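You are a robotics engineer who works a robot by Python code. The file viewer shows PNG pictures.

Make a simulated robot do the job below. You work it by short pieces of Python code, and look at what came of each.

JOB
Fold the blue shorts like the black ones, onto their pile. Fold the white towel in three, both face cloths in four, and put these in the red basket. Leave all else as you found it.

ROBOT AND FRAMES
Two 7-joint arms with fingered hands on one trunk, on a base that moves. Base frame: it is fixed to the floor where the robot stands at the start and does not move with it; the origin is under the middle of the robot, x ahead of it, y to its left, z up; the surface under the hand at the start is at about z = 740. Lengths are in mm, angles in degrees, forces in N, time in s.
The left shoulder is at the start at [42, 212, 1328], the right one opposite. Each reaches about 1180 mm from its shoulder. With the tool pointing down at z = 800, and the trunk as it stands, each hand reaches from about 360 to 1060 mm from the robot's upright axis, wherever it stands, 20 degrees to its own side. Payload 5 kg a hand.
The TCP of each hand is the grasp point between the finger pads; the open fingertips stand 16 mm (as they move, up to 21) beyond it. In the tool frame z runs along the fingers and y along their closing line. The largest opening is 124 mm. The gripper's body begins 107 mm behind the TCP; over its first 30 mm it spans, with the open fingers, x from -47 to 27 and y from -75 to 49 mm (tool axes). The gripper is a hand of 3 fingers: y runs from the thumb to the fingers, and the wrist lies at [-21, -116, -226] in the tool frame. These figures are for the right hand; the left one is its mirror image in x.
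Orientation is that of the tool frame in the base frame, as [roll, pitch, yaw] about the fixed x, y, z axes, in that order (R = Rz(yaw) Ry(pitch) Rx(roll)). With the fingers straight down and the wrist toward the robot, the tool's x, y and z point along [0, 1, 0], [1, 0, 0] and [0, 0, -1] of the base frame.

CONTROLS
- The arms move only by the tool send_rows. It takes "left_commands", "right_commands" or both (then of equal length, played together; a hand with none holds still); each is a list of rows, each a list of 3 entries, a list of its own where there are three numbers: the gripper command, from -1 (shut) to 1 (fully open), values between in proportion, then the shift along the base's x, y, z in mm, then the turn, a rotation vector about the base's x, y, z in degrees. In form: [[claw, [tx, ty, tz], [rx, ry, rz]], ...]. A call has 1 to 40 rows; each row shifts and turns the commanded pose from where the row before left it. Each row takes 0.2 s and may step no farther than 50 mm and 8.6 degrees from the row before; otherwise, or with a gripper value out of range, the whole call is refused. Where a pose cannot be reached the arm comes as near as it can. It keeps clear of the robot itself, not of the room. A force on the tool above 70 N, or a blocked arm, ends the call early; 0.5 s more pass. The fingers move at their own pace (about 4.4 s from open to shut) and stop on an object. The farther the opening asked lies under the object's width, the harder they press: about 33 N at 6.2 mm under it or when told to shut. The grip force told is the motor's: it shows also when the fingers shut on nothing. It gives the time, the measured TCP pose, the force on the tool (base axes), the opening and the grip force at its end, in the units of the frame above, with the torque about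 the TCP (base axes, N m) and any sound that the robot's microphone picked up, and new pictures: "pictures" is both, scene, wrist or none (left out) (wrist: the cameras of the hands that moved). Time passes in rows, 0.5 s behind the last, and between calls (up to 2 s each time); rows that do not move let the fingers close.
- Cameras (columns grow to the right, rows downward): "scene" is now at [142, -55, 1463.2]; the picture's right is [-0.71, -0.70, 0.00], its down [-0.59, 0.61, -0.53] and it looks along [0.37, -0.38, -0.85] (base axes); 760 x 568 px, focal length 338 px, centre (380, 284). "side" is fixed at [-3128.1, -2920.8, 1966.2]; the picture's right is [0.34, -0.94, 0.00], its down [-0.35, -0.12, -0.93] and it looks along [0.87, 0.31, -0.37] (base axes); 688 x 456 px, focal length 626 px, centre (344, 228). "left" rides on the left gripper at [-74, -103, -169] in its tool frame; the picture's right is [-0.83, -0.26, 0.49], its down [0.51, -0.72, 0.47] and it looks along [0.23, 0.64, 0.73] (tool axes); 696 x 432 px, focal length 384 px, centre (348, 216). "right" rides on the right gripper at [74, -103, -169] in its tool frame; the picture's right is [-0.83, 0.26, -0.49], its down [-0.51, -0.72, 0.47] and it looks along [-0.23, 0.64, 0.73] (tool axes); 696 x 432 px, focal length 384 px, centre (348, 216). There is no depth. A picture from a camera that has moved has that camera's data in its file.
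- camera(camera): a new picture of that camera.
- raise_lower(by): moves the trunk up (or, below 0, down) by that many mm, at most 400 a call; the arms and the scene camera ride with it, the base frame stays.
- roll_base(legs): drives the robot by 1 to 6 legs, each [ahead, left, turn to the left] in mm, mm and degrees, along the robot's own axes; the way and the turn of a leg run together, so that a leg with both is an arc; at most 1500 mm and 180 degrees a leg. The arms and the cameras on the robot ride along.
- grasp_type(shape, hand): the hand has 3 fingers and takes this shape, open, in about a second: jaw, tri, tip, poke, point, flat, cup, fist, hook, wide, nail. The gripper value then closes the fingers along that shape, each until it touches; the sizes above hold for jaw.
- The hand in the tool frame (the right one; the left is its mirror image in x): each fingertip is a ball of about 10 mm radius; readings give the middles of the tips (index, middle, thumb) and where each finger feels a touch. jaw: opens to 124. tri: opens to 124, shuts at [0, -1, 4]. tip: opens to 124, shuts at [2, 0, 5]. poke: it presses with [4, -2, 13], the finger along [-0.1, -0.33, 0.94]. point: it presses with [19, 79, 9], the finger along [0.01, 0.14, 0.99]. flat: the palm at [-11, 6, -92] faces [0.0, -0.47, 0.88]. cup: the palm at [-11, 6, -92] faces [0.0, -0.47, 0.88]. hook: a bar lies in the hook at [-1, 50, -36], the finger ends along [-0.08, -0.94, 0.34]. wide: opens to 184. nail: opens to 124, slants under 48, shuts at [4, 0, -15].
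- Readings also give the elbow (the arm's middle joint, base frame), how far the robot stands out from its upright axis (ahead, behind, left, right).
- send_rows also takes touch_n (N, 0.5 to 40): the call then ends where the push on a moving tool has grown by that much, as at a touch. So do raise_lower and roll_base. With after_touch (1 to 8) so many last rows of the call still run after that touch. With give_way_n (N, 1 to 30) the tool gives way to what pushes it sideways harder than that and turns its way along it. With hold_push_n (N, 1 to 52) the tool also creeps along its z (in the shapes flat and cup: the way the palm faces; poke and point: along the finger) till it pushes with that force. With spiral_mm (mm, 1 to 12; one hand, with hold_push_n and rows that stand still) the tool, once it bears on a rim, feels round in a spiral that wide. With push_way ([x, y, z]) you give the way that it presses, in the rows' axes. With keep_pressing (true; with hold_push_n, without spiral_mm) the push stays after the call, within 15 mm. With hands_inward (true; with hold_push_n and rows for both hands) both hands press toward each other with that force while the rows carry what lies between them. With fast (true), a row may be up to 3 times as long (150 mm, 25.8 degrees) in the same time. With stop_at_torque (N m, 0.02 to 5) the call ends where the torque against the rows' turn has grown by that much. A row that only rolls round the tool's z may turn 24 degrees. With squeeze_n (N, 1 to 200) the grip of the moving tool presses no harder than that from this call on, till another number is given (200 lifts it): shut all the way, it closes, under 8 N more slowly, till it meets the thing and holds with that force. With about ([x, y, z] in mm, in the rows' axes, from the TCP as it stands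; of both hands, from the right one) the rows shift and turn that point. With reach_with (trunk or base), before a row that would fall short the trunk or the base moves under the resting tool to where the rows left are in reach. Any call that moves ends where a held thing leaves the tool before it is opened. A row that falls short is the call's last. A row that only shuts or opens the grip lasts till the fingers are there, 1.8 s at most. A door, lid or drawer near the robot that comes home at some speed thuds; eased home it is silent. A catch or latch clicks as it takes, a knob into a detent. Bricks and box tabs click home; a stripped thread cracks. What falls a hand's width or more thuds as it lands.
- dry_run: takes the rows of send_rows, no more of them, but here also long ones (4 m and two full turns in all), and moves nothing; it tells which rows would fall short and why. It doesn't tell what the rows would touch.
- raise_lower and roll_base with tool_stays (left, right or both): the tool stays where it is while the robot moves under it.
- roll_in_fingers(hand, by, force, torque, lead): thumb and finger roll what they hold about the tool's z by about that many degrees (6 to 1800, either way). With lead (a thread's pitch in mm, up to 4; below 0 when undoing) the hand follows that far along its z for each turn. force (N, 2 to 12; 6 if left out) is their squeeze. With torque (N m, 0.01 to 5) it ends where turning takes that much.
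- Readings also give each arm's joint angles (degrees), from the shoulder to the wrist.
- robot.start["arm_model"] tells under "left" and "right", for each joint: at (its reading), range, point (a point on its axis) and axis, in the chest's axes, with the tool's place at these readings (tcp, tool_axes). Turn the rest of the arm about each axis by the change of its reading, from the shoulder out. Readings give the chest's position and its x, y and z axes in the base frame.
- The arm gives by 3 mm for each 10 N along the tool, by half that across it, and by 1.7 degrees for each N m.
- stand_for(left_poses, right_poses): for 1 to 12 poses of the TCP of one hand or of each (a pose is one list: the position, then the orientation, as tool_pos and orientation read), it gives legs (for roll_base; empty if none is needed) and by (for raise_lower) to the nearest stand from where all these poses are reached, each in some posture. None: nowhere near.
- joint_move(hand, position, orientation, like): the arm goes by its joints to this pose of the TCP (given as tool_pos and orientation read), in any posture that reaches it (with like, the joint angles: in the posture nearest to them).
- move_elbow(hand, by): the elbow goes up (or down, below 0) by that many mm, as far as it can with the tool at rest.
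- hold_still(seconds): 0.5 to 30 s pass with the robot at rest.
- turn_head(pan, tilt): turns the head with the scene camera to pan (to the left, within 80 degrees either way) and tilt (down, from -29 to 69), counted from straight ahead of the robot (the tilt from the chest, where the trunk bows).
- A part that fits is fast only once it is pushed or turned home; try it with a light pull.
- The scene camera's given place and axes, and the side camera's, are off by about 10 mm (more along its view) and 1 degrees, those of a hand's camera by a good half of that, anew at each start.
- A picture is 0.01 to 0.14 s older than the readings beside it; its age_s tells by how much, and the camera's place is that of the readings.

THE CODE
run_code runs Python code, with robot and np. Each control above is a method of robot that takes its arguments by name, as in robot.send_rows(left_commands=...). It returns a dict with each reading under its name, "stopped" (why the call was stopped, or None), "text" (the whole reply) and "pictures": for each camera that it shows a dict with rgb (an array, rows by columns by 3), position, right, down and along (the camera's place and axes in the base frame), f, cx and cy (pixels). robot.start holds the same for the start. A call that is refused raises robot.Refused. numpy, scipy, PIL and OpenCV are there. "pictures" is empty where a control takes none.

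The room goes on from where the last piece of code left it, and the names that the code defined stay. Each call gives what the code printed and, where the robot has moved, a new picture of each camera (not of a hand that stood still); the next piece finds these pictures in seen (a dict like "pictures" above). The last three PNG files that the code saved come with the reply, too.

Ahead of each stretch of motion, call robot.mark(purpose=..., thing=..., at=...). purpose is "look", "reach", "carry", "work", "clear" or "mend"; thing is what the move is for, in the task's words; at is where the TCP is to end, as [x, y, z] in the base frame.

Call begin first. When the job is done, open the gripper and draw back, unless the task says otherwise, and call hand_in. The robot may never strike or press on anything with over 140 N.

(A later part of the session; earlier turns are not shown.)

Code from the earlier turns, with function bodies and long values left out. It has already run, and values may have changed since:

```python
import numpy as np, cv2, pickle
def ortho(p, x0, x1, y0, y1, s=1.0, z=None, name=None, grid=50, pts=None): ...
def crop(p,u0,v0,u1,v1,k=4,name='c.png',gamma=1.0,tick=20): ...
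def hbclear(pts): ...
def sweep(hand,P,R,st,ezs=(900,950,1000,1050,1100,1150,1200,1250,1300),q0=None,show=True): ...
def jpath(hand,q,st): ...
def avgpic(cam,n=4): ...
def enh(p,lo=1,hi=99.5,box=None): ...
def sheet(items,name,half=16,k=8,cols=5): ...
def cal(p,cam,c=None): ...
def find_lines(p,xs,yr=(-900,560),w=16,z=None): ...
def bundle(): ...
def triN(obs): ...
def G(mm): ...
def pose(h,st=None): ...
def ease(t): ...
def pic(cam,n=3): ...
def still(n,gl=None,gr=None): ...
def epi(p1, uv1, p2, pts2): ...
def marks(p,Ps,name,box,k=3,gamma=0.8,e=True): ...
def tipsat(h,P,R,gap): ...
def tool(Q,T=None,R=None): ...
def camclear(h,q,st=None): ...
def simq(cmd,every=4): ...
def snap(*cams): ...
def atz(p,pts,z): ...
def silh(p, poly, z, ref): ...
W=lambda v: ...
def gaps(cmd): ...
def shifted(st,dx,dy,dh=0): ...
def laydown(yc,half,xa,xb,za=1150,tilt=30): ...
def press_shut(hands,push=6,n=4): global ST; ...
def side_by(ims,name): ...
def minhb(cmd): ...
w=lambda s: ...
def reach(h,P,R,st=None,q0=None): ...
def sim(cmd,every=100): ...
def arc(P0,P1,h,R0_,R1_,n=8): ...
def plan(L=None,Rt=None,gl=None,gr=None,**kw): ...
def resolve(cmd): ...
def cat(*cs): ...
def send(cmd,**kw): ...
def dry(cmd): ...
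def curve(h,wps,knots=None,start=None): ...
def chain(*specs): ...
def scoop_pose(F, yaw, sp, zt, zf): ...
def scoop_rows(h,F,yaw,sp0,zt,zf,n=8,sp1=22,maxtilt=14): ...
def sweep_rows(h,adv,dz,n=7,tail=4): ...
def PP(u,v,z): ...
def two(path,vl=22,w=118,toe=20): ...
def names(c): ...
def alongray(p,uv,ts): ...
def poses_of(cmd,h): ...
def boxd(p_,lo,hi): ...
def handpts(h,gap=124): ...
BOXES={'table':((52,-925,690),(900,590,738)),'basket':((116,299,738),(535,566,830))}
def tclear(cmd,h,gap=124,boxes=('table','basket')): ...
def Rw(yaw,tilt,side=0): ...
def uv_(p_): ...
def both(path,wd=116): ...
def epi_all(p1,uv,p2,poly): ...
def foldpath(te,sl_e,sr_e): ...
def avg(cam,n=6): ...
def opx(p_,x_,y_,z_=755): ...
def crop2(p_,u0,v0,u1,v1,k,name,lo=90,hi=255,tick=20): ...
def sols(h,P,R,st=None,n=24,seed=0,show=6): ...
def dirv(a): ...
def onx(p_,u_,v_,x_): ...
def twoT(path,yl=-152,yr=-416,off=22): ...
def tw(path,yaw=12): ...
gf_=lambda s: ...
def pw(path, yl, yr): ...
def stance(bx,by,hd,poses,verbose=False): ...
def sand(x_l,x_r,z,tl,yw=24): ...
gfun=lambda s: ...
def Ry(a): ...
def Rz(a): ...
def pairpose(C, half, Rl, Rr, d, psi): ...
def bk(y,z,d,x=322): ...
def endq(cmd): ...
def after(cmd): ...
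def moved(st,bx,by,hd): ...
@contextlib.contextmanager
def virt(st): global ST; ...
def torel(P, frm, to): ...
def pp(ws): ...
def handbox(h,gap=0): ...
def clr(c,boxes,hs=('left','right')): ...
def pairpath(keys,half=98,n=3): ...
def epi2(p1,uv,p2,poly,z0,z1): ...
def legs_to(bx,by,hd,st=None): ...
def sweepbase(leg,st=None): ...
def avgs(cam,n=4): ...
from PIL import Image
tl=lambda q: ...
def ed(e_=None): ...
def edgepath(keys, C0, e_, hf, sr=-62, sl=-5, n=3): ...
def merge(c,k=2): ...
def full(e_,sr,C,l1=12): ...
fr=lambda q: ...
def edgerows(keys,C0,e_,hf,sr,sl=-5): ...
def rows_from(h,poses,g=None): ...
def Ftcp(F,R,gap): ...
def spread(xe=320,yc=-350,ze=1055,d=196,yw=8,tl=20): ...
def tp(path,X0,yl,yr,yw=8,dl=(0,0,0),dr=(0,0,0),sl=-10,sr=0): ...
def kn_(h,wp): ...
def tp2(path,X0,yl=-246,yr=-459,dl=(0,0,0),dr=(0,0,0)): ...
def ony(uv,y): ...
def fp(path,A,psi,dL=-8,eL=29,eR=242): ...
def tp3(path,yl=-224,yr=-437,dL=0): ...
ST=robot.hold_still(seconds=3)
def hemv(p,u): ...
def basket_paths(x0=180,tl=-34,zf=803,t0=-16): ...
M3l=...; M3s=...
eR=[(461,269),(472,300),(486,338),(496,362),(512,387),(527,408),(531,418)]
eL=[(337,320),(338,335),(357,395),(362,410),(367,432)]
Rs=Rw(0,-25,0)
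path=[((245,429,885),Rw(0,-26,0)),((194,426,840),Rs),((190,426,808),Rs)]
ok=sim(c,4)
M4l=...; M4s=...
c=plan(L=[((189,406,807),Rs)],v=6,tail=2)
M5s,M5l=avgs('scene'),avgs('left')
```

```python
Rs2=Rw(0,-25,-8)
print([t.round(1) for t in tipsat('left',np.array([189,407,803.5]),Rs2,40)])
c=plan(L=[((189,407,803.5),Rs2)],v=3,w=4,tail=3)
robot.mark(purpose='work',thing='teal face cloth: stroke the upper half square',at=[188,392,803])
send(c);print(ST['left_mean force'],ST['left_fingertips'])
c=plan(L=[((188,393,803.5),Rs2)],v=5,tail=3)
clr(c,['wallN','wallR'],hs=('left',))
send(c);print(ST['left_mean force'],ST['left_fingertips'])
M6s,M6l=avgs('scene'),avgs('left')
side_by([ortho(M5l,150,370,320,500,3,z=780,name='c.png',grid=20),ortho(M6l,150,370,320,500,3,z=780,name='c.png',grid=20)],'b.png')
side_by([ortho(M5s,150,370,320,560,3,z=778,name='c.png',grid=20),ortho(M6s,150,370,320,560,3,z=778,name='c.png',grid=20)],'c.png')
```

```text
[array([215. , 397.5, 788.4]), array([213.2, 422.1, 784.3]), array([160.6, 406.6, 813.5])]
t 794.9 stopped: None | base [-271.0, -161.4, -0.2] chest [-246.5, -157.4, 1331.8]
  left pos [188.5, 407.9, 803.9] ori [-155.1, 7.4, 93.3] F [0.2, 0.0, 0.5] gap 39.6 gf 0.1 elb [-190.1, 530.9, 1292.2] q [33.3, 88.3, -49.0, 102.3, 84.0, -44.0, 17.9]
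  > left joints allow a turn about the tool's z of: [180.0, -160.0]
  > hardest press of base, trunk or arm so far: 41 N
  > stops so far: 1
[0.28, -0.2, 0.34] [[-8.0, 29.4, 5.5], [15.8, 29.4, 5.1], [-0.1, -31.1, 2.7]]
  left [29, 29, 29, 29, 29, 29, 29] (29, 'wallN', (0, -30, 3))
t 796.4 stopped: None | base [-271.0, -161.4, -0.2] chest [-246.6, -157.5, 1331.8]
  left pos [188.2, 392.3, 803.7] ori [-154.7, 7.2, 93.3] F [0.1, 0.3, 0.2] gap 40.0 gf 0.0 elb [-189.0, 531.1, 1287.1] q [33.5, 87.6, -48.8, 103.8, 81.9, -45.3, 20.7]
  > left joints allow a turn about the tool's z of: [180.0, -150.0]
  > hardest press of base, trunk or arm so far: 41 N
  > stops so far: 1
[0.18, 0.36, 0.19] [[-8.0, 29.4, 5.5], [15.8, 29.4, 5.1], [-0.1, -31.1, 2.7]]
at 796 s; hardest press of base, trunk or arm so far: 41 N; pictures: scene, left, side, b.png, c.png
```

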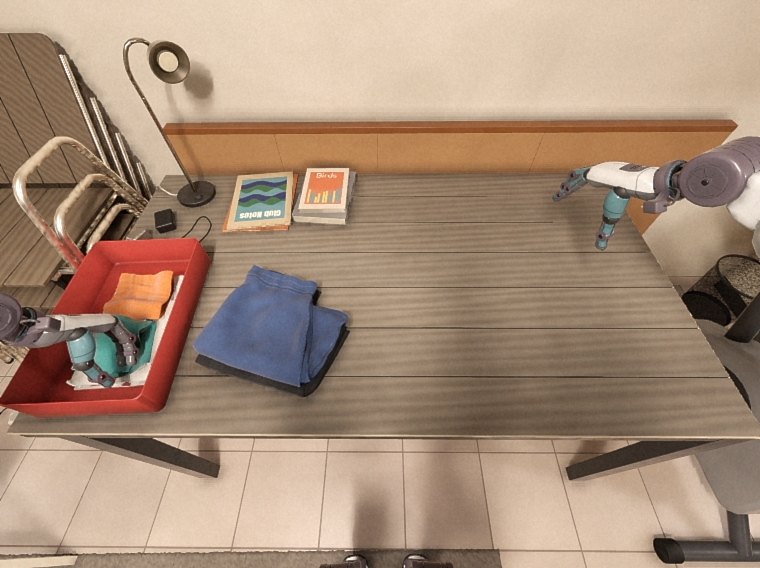

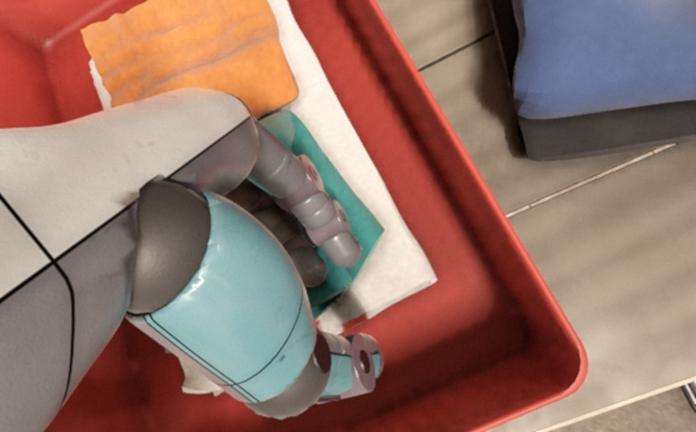

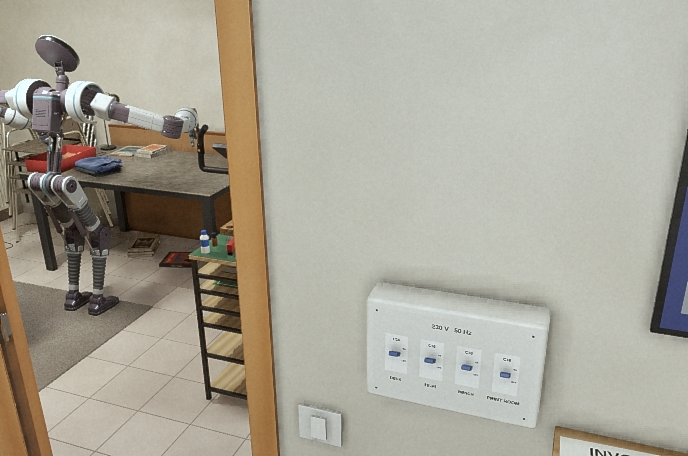

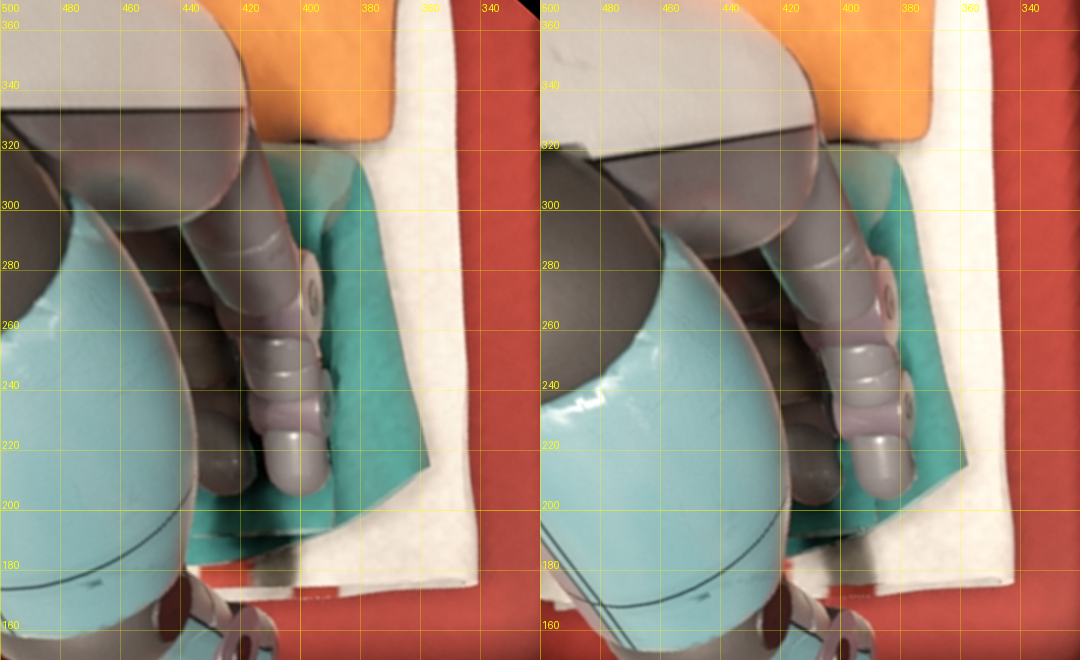

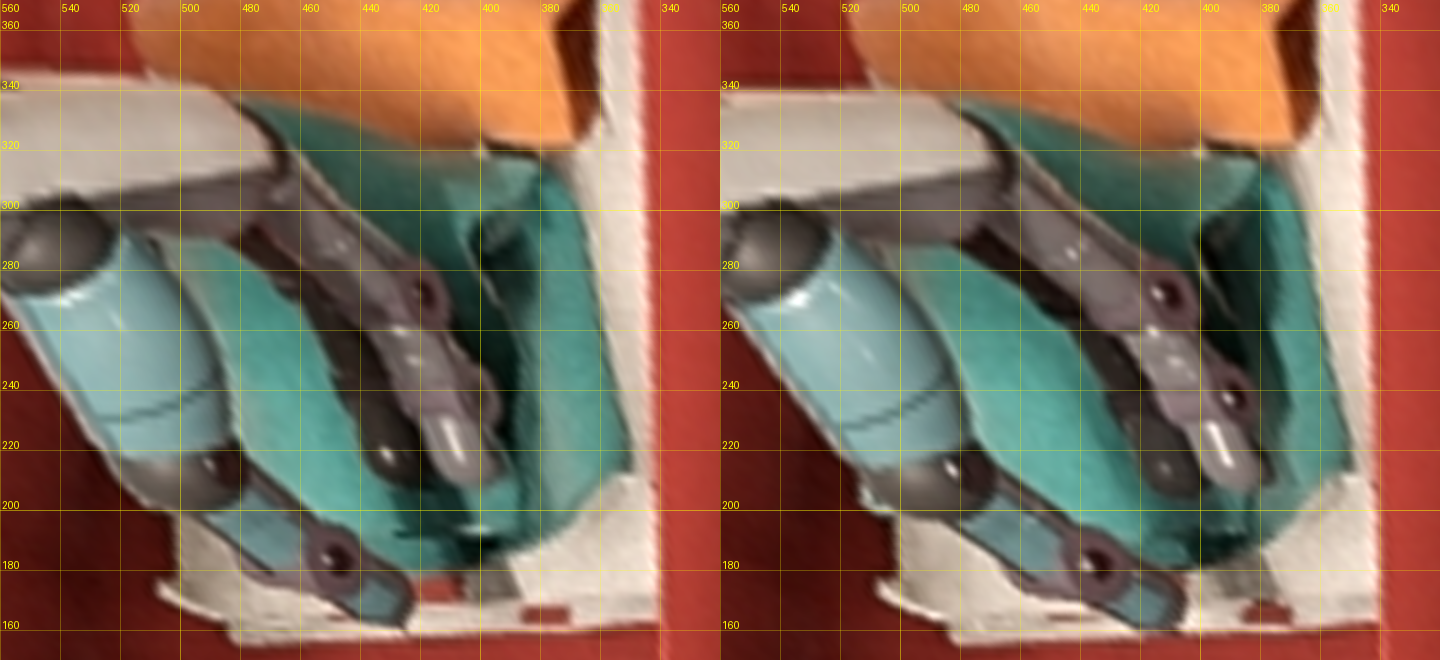

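```python
for uv in [(150,365),(165,320),(180,280)]:
    print('rim',epi2(M3s,uv,M3l,[(383,0),(440,75),(500,152),(560,230),(620,308),(696,405)],800,860))
Image.fromarray(M3l['rgb']).resize((1392,864)).save('a.png')
crop(M3s,120,230,220,420,k=5,name='b.png',tick=10)
for yaw in (-90,90):
    print(yaw,reach('left',np.array([228,397,792.]),Rw(yaw,-8,0),q0=np.array(ST['left_joint angles'])))
```

```text
rim ([182.0, 302.0, 837.0], np.float64(9.9))
rim ([281.0, 305.0, 842.0], np.float64(0.2))
rim ([390.0, 311.0, 840.0], np.float64(0.0))
   left [228. 397. 792.] [ 34.  76. -39.  90. 107. -67. -93.] err 0.0 0.0 elb [-159.  512. 1201.] wr [ 249.  480. 1031.] cam 41 hb 1070
-90 [ 33.86117005  75.91189326 -38.53526278  89.71901527 106.89375518
 -66.89493563 -92.74425968]
   left [228. 397. 792.] [ 33.  75. -43. 110.  41. -88. 127.] err 0.0 0.0 elb [-159.  509. 1188.] wr [ 207.  314. 1032.] cam 63 hb 1070
90 [ 33.12039945  74.66674193 -42.92295296 110.44508766  41.38436979
 -87.99205959 127.05218352]
at 796 s; hardest press of base, trunk or arm so far: 41 N; pictures: a.png, b.png
```

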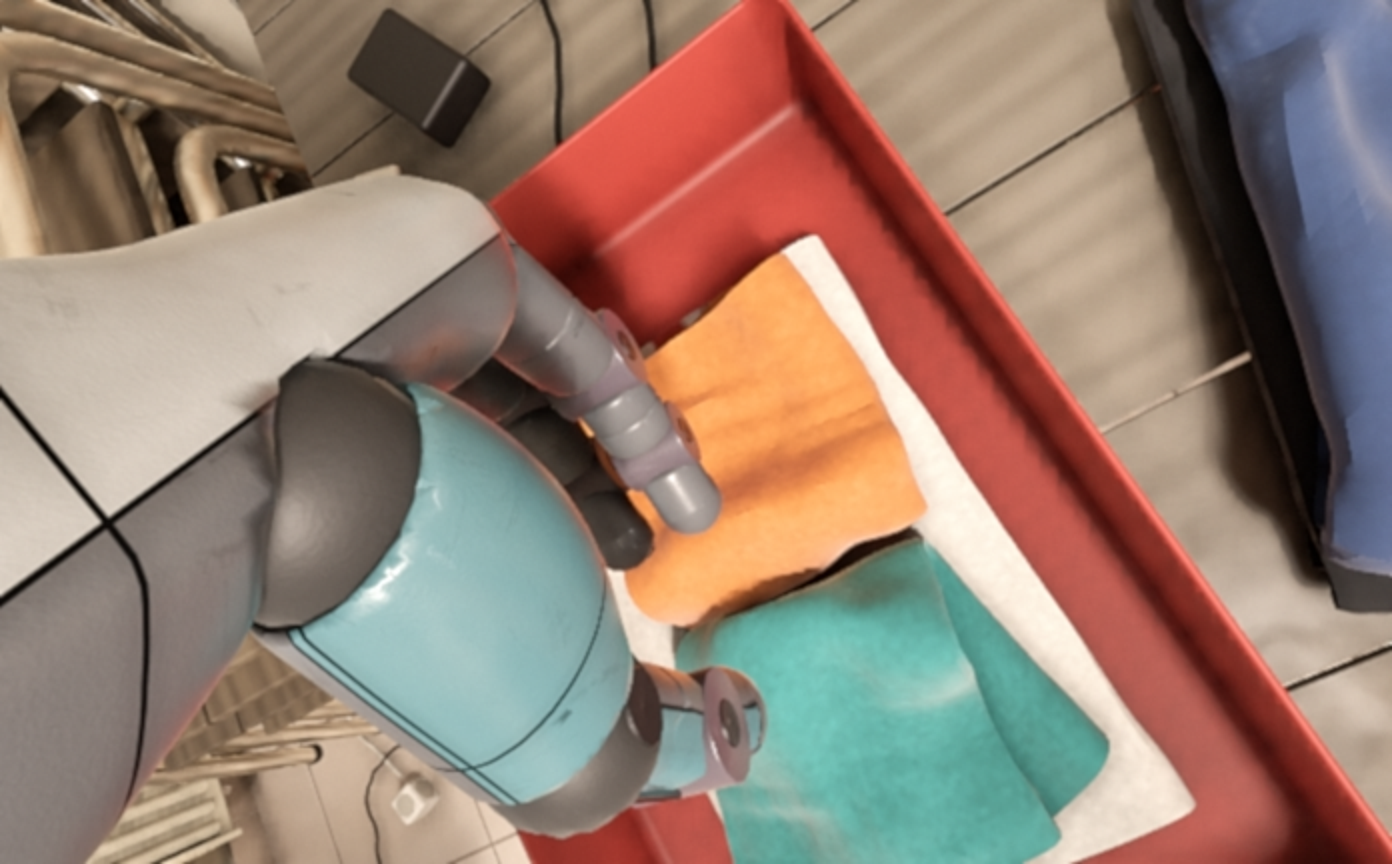

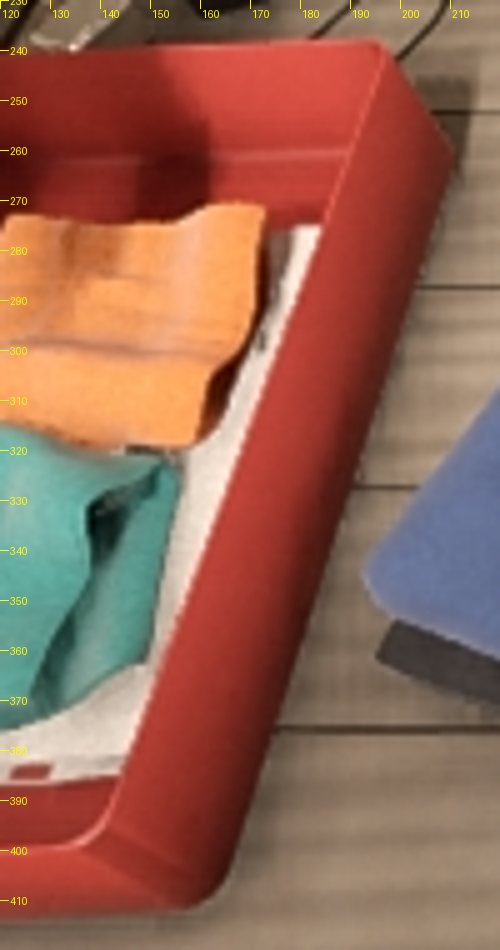

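```python
BOXES['wallR2']=((112,290,738),(535,308,840));BOXES['wallN2']=((108,300,738),(122,586,840))
Rp=Rw(-90,-7,0)
path=[((194,400,838),Rw(-6,-22,-6)),((216,412,858),Rw(-46,-14,-3)),((228,399,826),Rw(-86,-8,0)),((228,397,787),Rp)]
c=plan(L=path,gl=G(28),v=20,w=7.5,knots=kn_('left',path),tail=2)
ok=sim(c,5);clr(c,['wallN2','wallL','wallR2'],hs=('left',))
print([t.round(1) for t in tipsat('left',np.array([228,397,787.]),Rp,28)])
if ok:
    robot.mark(purpose='mend',thing='teal face cloth: square the upper half',at=[228,397,787])
    send(c);print(ST['left_mean force'],ST['left_fingertips'])
    M7s,M7l=avgs('scene'),avgs('left')
    crop(M7s,50,280,190,400,k=8,name='a.png',gamma=1.1,tick=10)
    crop(M7l,200,120,600,432,k=3,name='b.png',gamma=0.9)
```

```text
left 4 [195. 401. 839.] [ 34.  91. -48. 106.  84. -44.  12.] elb [-196.  533. 1315.]
   left 9 [214. 412. 858.] [ 36.  90. -46. 102. 102. -46. -38.] elb [-192.  532. 1308.]
   left 14 [227. 402. 839.] [ 38.  83. -44.  95. 111. -59. -78.] elb [-171.  526. 1257.]
   left 19 [228. 397. 789.] [ 38.  77. -45.  89. 110. -65. -94.] elb [-153.  514. 1210.]
   left 22 [228. 397. 787.] [ 38.  77. -45.  89. 110. -65. -95.] elb [-153.  514. 1209.]
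  rows 23 {'err': 0, 'hb': 188, 'arms': 663, 'cam': 45, 'low': 229}
  left [32, 33, 34, 36, 39, 43, 49, 55, 61, 66, 64, 60, 55, 49, 42, 35, 30, 26, 25, 25, 25, 25, 25] (25, 'wallR2', (-9, 45, -45))
[array([219. , 373.7, 780.1]), array([244. , 373.8, 779.1]), array([228. , 421.2, 786.9])]
t 801.3 stopped: None | base [-271.0, -161.4, -0.2] chest [-247.4, -157.8, 1333.8]
  left pos [227.3, 397.1, 786.8] ori [-172.6, 0.0, 0.1] F [0.0, 0.0, 0.8] gap 26.6 gf 0.1 elb [-151.9, 513.0, 1211.1] q [39.1, 76.7, -46.3, 88.7, 109.7, -64.8, -94.5]
  > left joints allow a turn about the tool's z of: [110.0, -50.0]
  > hardest press of base, trunk or arm so far: 41 N
  > stops so far: 1
[0.0, -0.01, 0.72] [[-9.0, 23.1, 5.3], [15.9, 22.7, 5.3], [0.4, -25.4, 3.6]]
at 801 s; hardest press of base, trunk or arm so far: 41 N; pictures: scene, left, side, a.png, b.png
```

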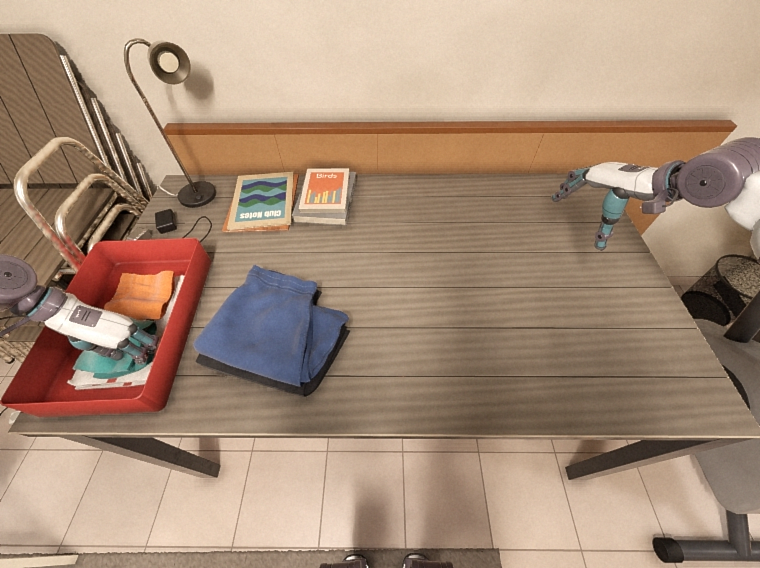

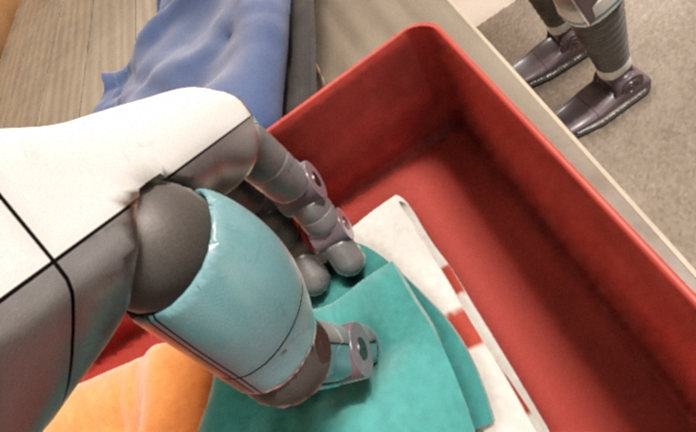

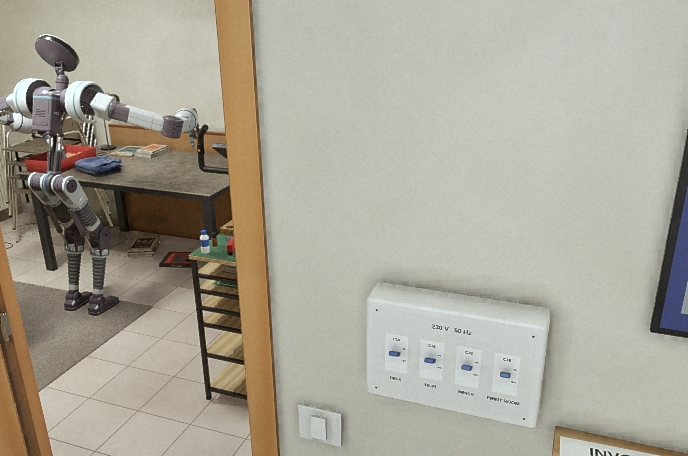

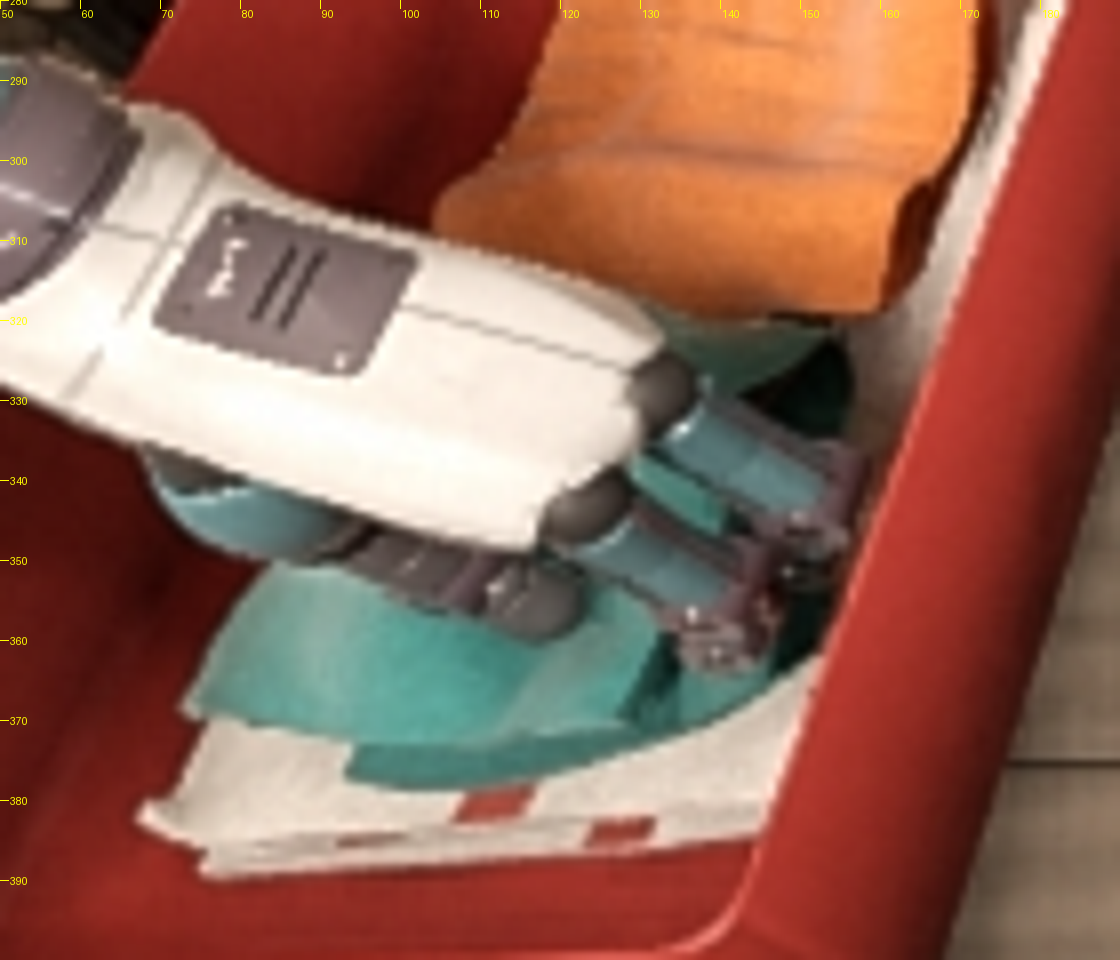

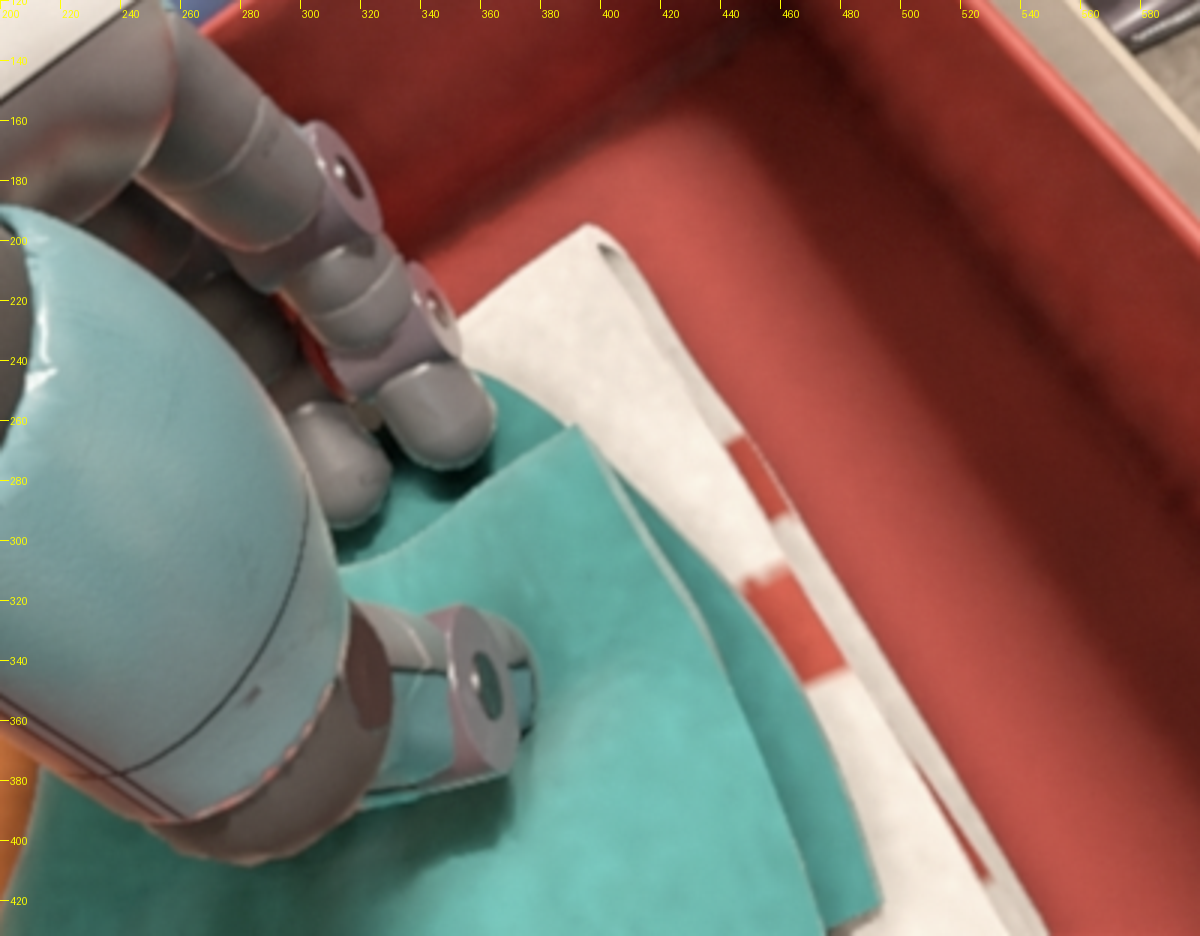

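```python
robot.mark(purpose='mend',thing='teal face cloth: square the upper half',at=[227,408,786])
rows=[[G(g),[0,2.0,-0.15],[0,0,0]] for g in (22,17,12,7,2)]+[[-1,[0,1,0],[0,0,0]]]+[[-1,[0,0,0],[0,0,0]]]*3
send({'left_commands':rows});print(ST['left_mean force'],ST['left_fingertips'])
M8s,M8l=avgs('scene'),avgs('left')
crop(M8s,50,280,190,400,k=8,name='a.png',gamma=1.1,tick=10)
crop(M8l,200,120,600,432,k=3,name='b.png',gamma=0.9)
```

```text
t 803.6 stopped: None | base [-271.0, -161.4, -0.2] chest [-247.5, -157.7, 1333.7]
  left pos [228.1, 408.3, 786.0] ori [-172.6, 0.0, 0.1] F [-0.5, -0.6, -0.1] gap 2.6 gf 32.3 elb [-151.9, 513.0, 1211.1] q [39.0, 76.7, -46.0, 87.2, 110.3, -65.5, -95.9]
  > left joints allow a turn about the tool's z of: [110.0, -50.0]
  > hardest press of base, trunk or arm so far: 41 N
  > stops so far: 1
[-0.15, -0.83, 0.29] [[-8.8, 3.1, 2.5], [17.4, 7.3, 2.1], [3.2, 6.7, -4.4]]
at 804 s; hardest press of base, trunk or arm so far: 41 N; pictures: scene, left, side, a.png, b.png
```

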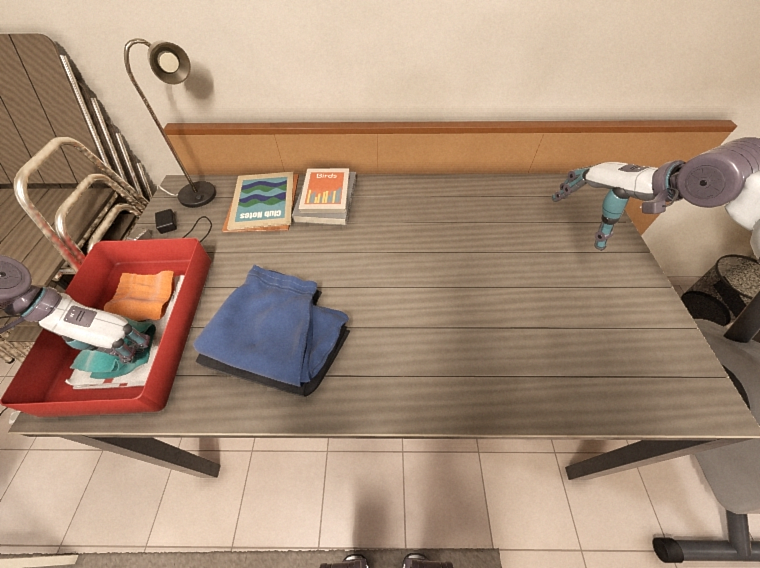

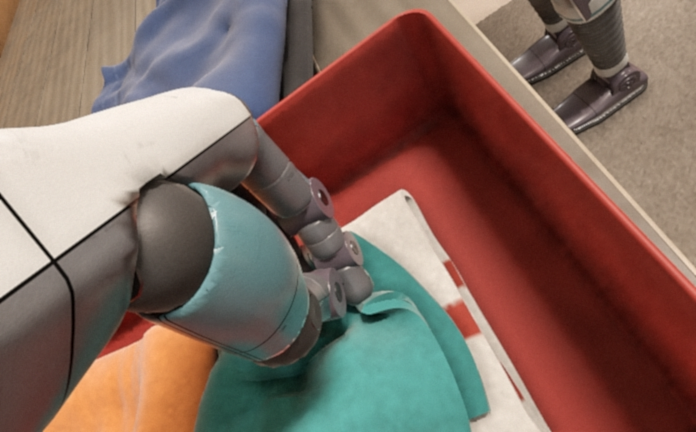

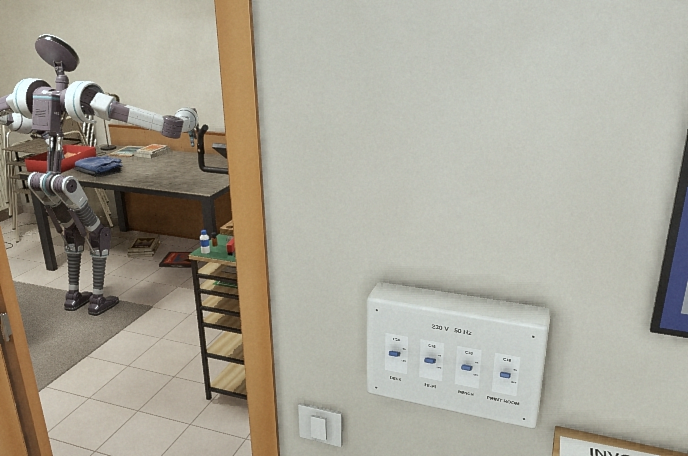

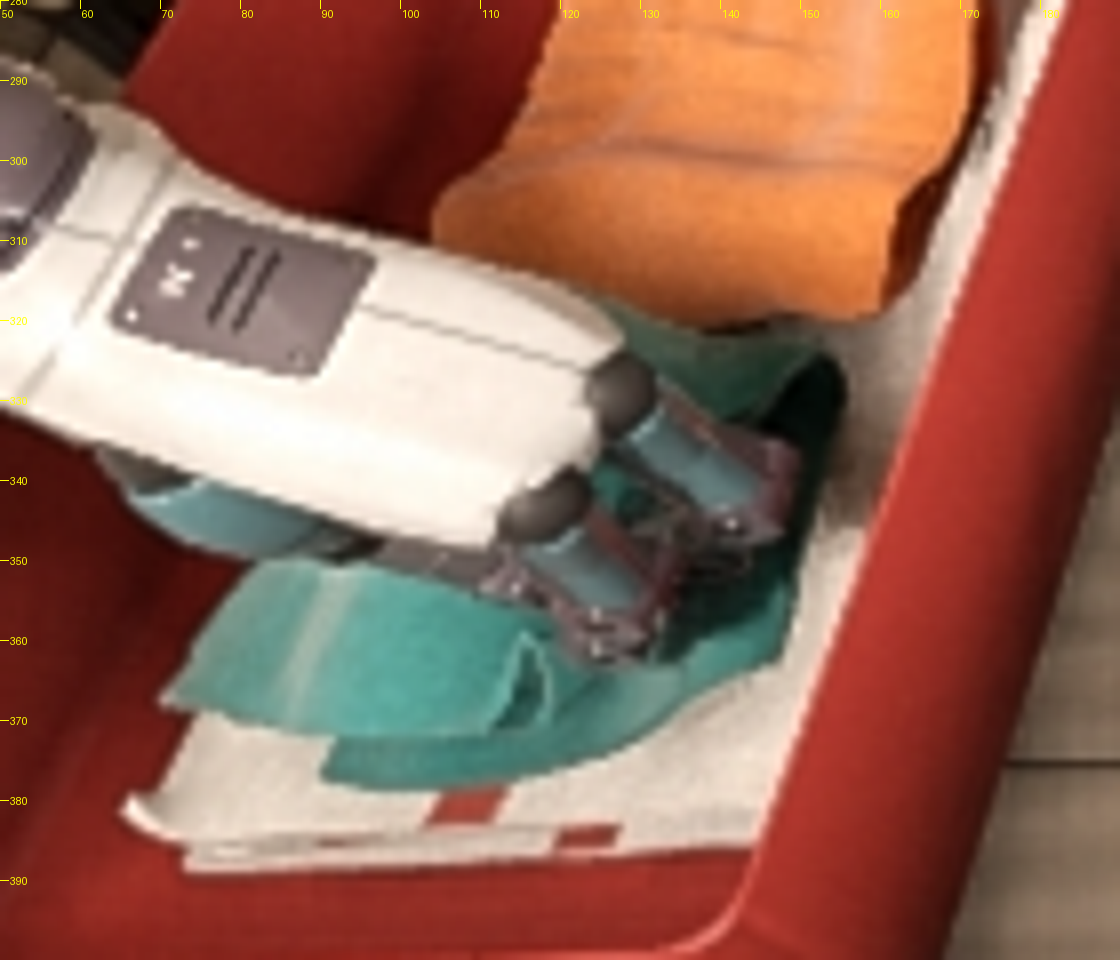

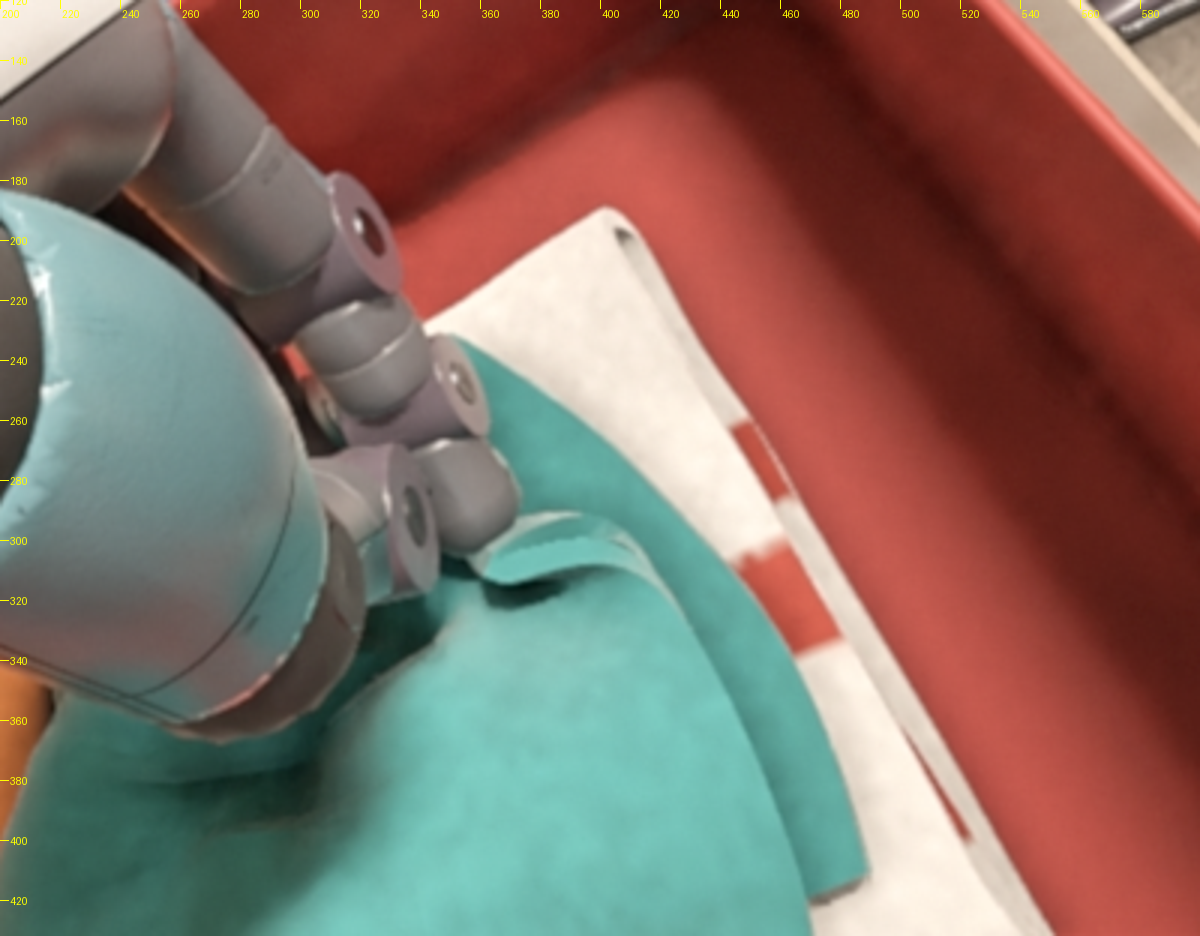

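```python
robot.mark(purpose='mend',thing='teal face cloth: square the upper half',at=[226,408,832])
rows=[[-1,[0,-3,5],[0,0,0]],[-1,[0,-3,9],[0,0,0]],[G(10),[0,0,12],[0,0,0]],[G(26),[-1,2,11],[0,0,0]],[G(44),[-1,3,7],[0,0,0]],[G(50),[0,1,2],[0,0,0]],[G(50),[0,0,0],[0,0,0]]]
send({'left_commands':rows});print(ST['left_mean force'],ST['left_fingertips'])
M9s,M9l=avgs('scene'),avgs('left')
crop(M9s,50,280,190,400,k=8,name='a.png',gamma=1.1,tick=10)
crop(M9l,200,150,600,432,k=3,name='b.png',gamma=0.9)
side_by([ortho(M9s,150,370,320,560,3,z=780,name='c.png',grid=20),ortho(M9l,150,370,320,560,3,z=780,name='c.png',grid=20)],'c.png')
```

```text
t 805.5 stopped: None | base [-271.0, -161.4, -0.2] chest [-247.4, -157.7, 1333.8]
  left pos [225.5, 407.9, 831.8] ori [-172.7, 0.0, 0.1] F [0.1, -0.6, -0.6] gap 39.6 gf 0.0 elb [-161.9, 521.1, 1239.1] q [39.4, 80.3, -44.4, 91.1, 112.0, -66.9, -93.7]
  > left joints allow a turn about the tool's z of: [110.0, -50.0]
  > hardest press of base, trunk or arm so far: 41 N
  > stops so far: 1
Traceback (most recent call last):
  File "code386", line 3, in <module>
    send({'left_commands':rows});print(ST['left_mean force'],ST['left_fingertips'])
                                       ~~^^^^^^^^^^^^^^^^^^^
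KeyError: 'left_mean force'
at 806 s; hardest press of base, trunk or arm so far: 41 N; pictures: scene, left, side
```

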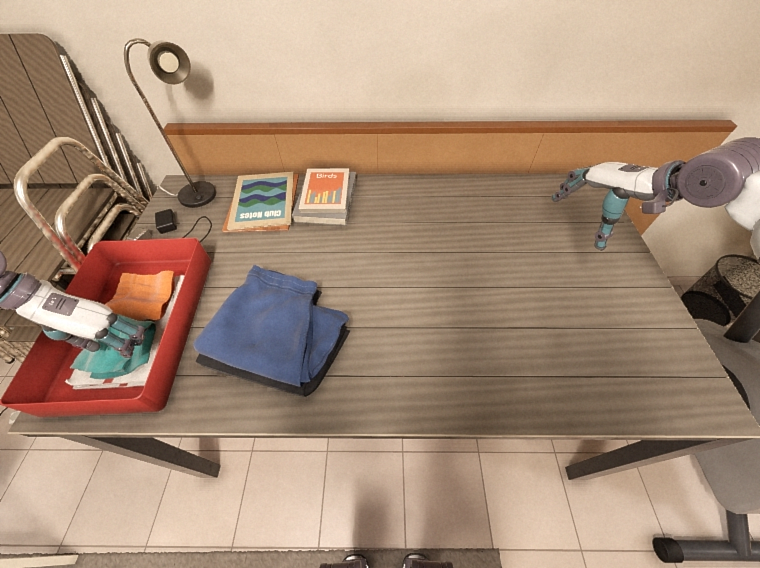

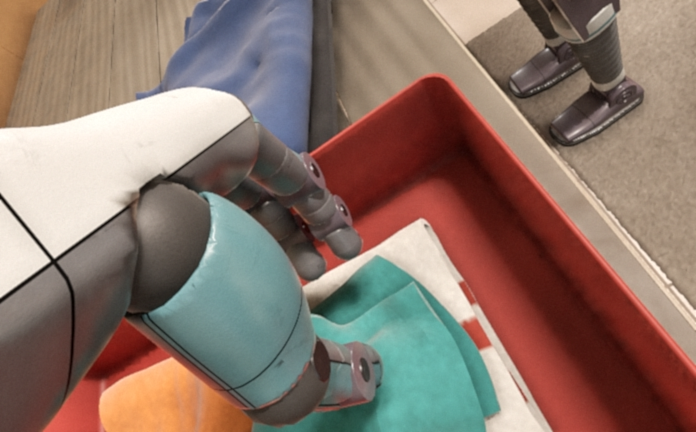

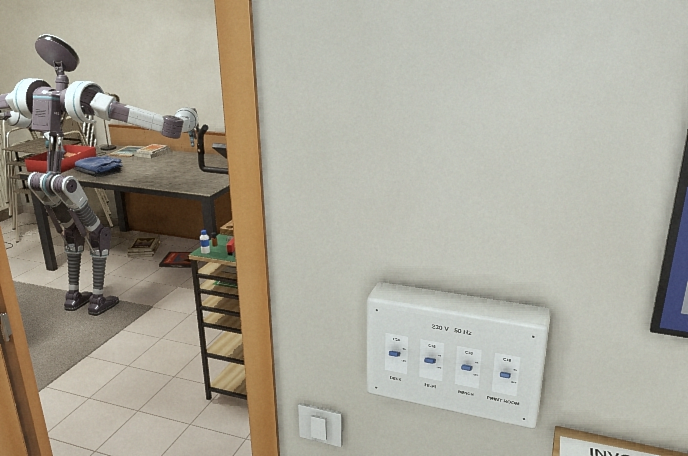

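```python
M9s,M9l=avgs('scene'),avgs('left')
crop(M9s,50,280,190,400,k=8,name='a.png',gamma=1.1,tick=10)
crop(M9l,200,180,560,432,k=3,name='b.png',gamma=0.9)
side_by([ortho(M9s,150,370,320,560,3,z=780,name='c.png',grid=20),ortho(M9l,150,370,320,560,3,z=780,name='c.png',grid=20)],'c.png')
print(triN([(M9s,(126,370)),(M9l,(414,282))]),triN([(M9s,(148,361)),(M9l,(378,255))]),triN([(M9s,(90,377)),(M9l,(499,411))]))
```

```text
(array([197.3, 397.6, 773.2]), [[-0.1, 0.4], [-1.1, 0.2]]) (array([217.3, 363. , 765.8]), [[-0.6, 1.7], [-5.0, 1.1]]) (array([188.2, 481.7, 758.5]), [[-0.4, 0.6], [-2.6, 0.2]])
at 806 s; hardest press of base, trunk or arm so far: 41 N; pictures: a.png, b.png, c.png
```

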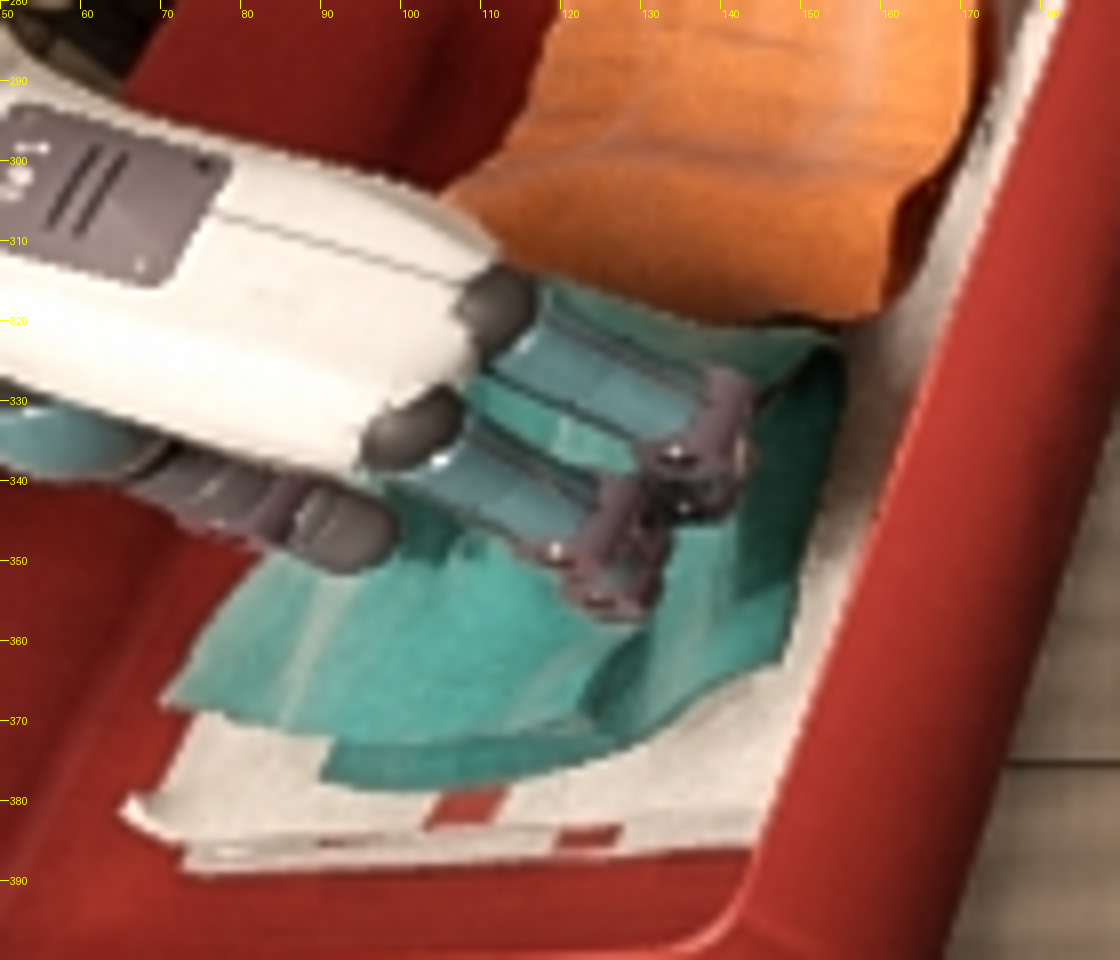

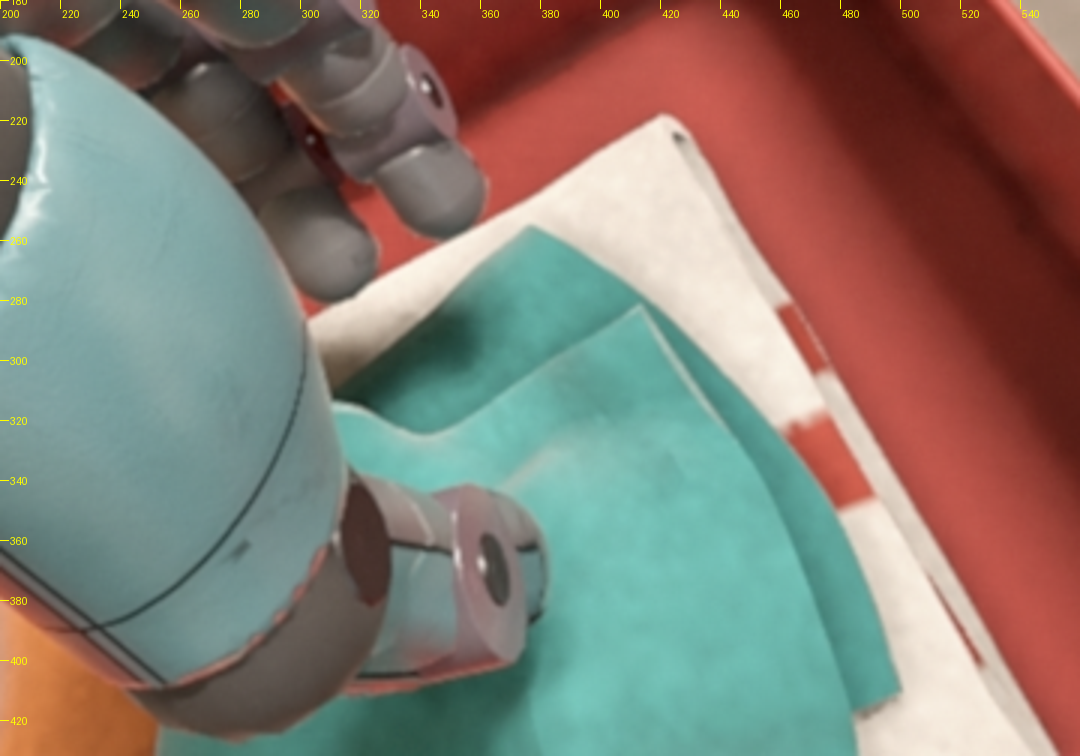

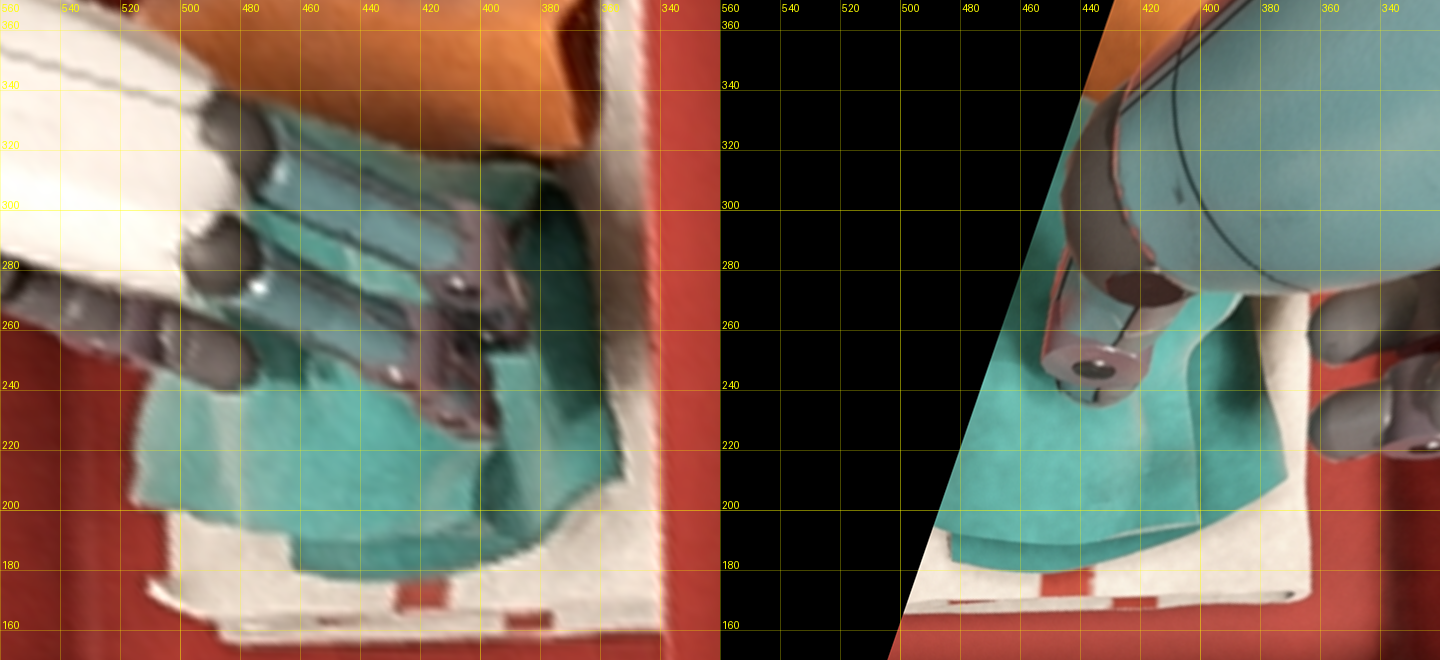

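```python
Rp=Rw(-90,1,0)
path=[((228,413,805),Rw(-90,-1,0)),((228,413,784),Rp)]
c=plan(L=path,gl=G(44),v=12,w=5,knots=kn_('left',path),tail=3)
ok=sim(c,15);clr(c,['wallN2','wallL','wallR2'],hs=('left',))
if ok:
    robot.mark(purpose='mend',thing='teal face cloth: square the upper half',at=[228,413,784])
    m0=ST['left_moment']
    send(c);print(ST['left_mean force'],m0,ST['left_moment'],ST['left_fingertips'])
    N0s,N0l=avgs('scene'),avgs('left')
    crop(N0l,200,150,600,432,k=3,name='b.png',gamma=0.9)
```

```text
left 8 [228. 413. 784.] [  37.   75.  -44.   81.  120.  -70. -105.] elb [-150.  509. 1198.]
  rows 9 {'err': 0, 'hb': 188, 'arms': 661, 'cam': 42, 'low': 211}
  left [40, 40, 40, 40, 41, 41, 41, 41, 41] (40, 'wallR2', (-9, 51, -45))
t 807.9 stopped: None | base [-271.0, -161.4, -0.2] chest [-246.9, -158.0, 1332.3]
  left pos [227.9, 413.0, 784.9] ori [179.2, 0.0, 0.2] F [-0.4, -0.8, 2.0] gap 34.0 gf 2.2 elb [-149.0, 510.9, 1201.0] q [38.8, 75.6, -45.5, 81.2, 120.2, -69.2, -104.4]
  > left joints allow a turn about the tool's z of: [100.0, -60.0]
  > hardest press of base, trunk or arm so far: 41 N
  > stops so far: 1
[-0.19, 0.3, 2.39] [0.05, 0.04, 0.0] [0.05, 0.0, 0.04] [[-9.2, 24.8, 5.2], [16.0, 25.5, 5.2], [-1.4, -24.3, 4.1]]
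at 808 s; hardest press of base, trunk or arm so far: 41 N; pictures: scene, left, side, b.png
```

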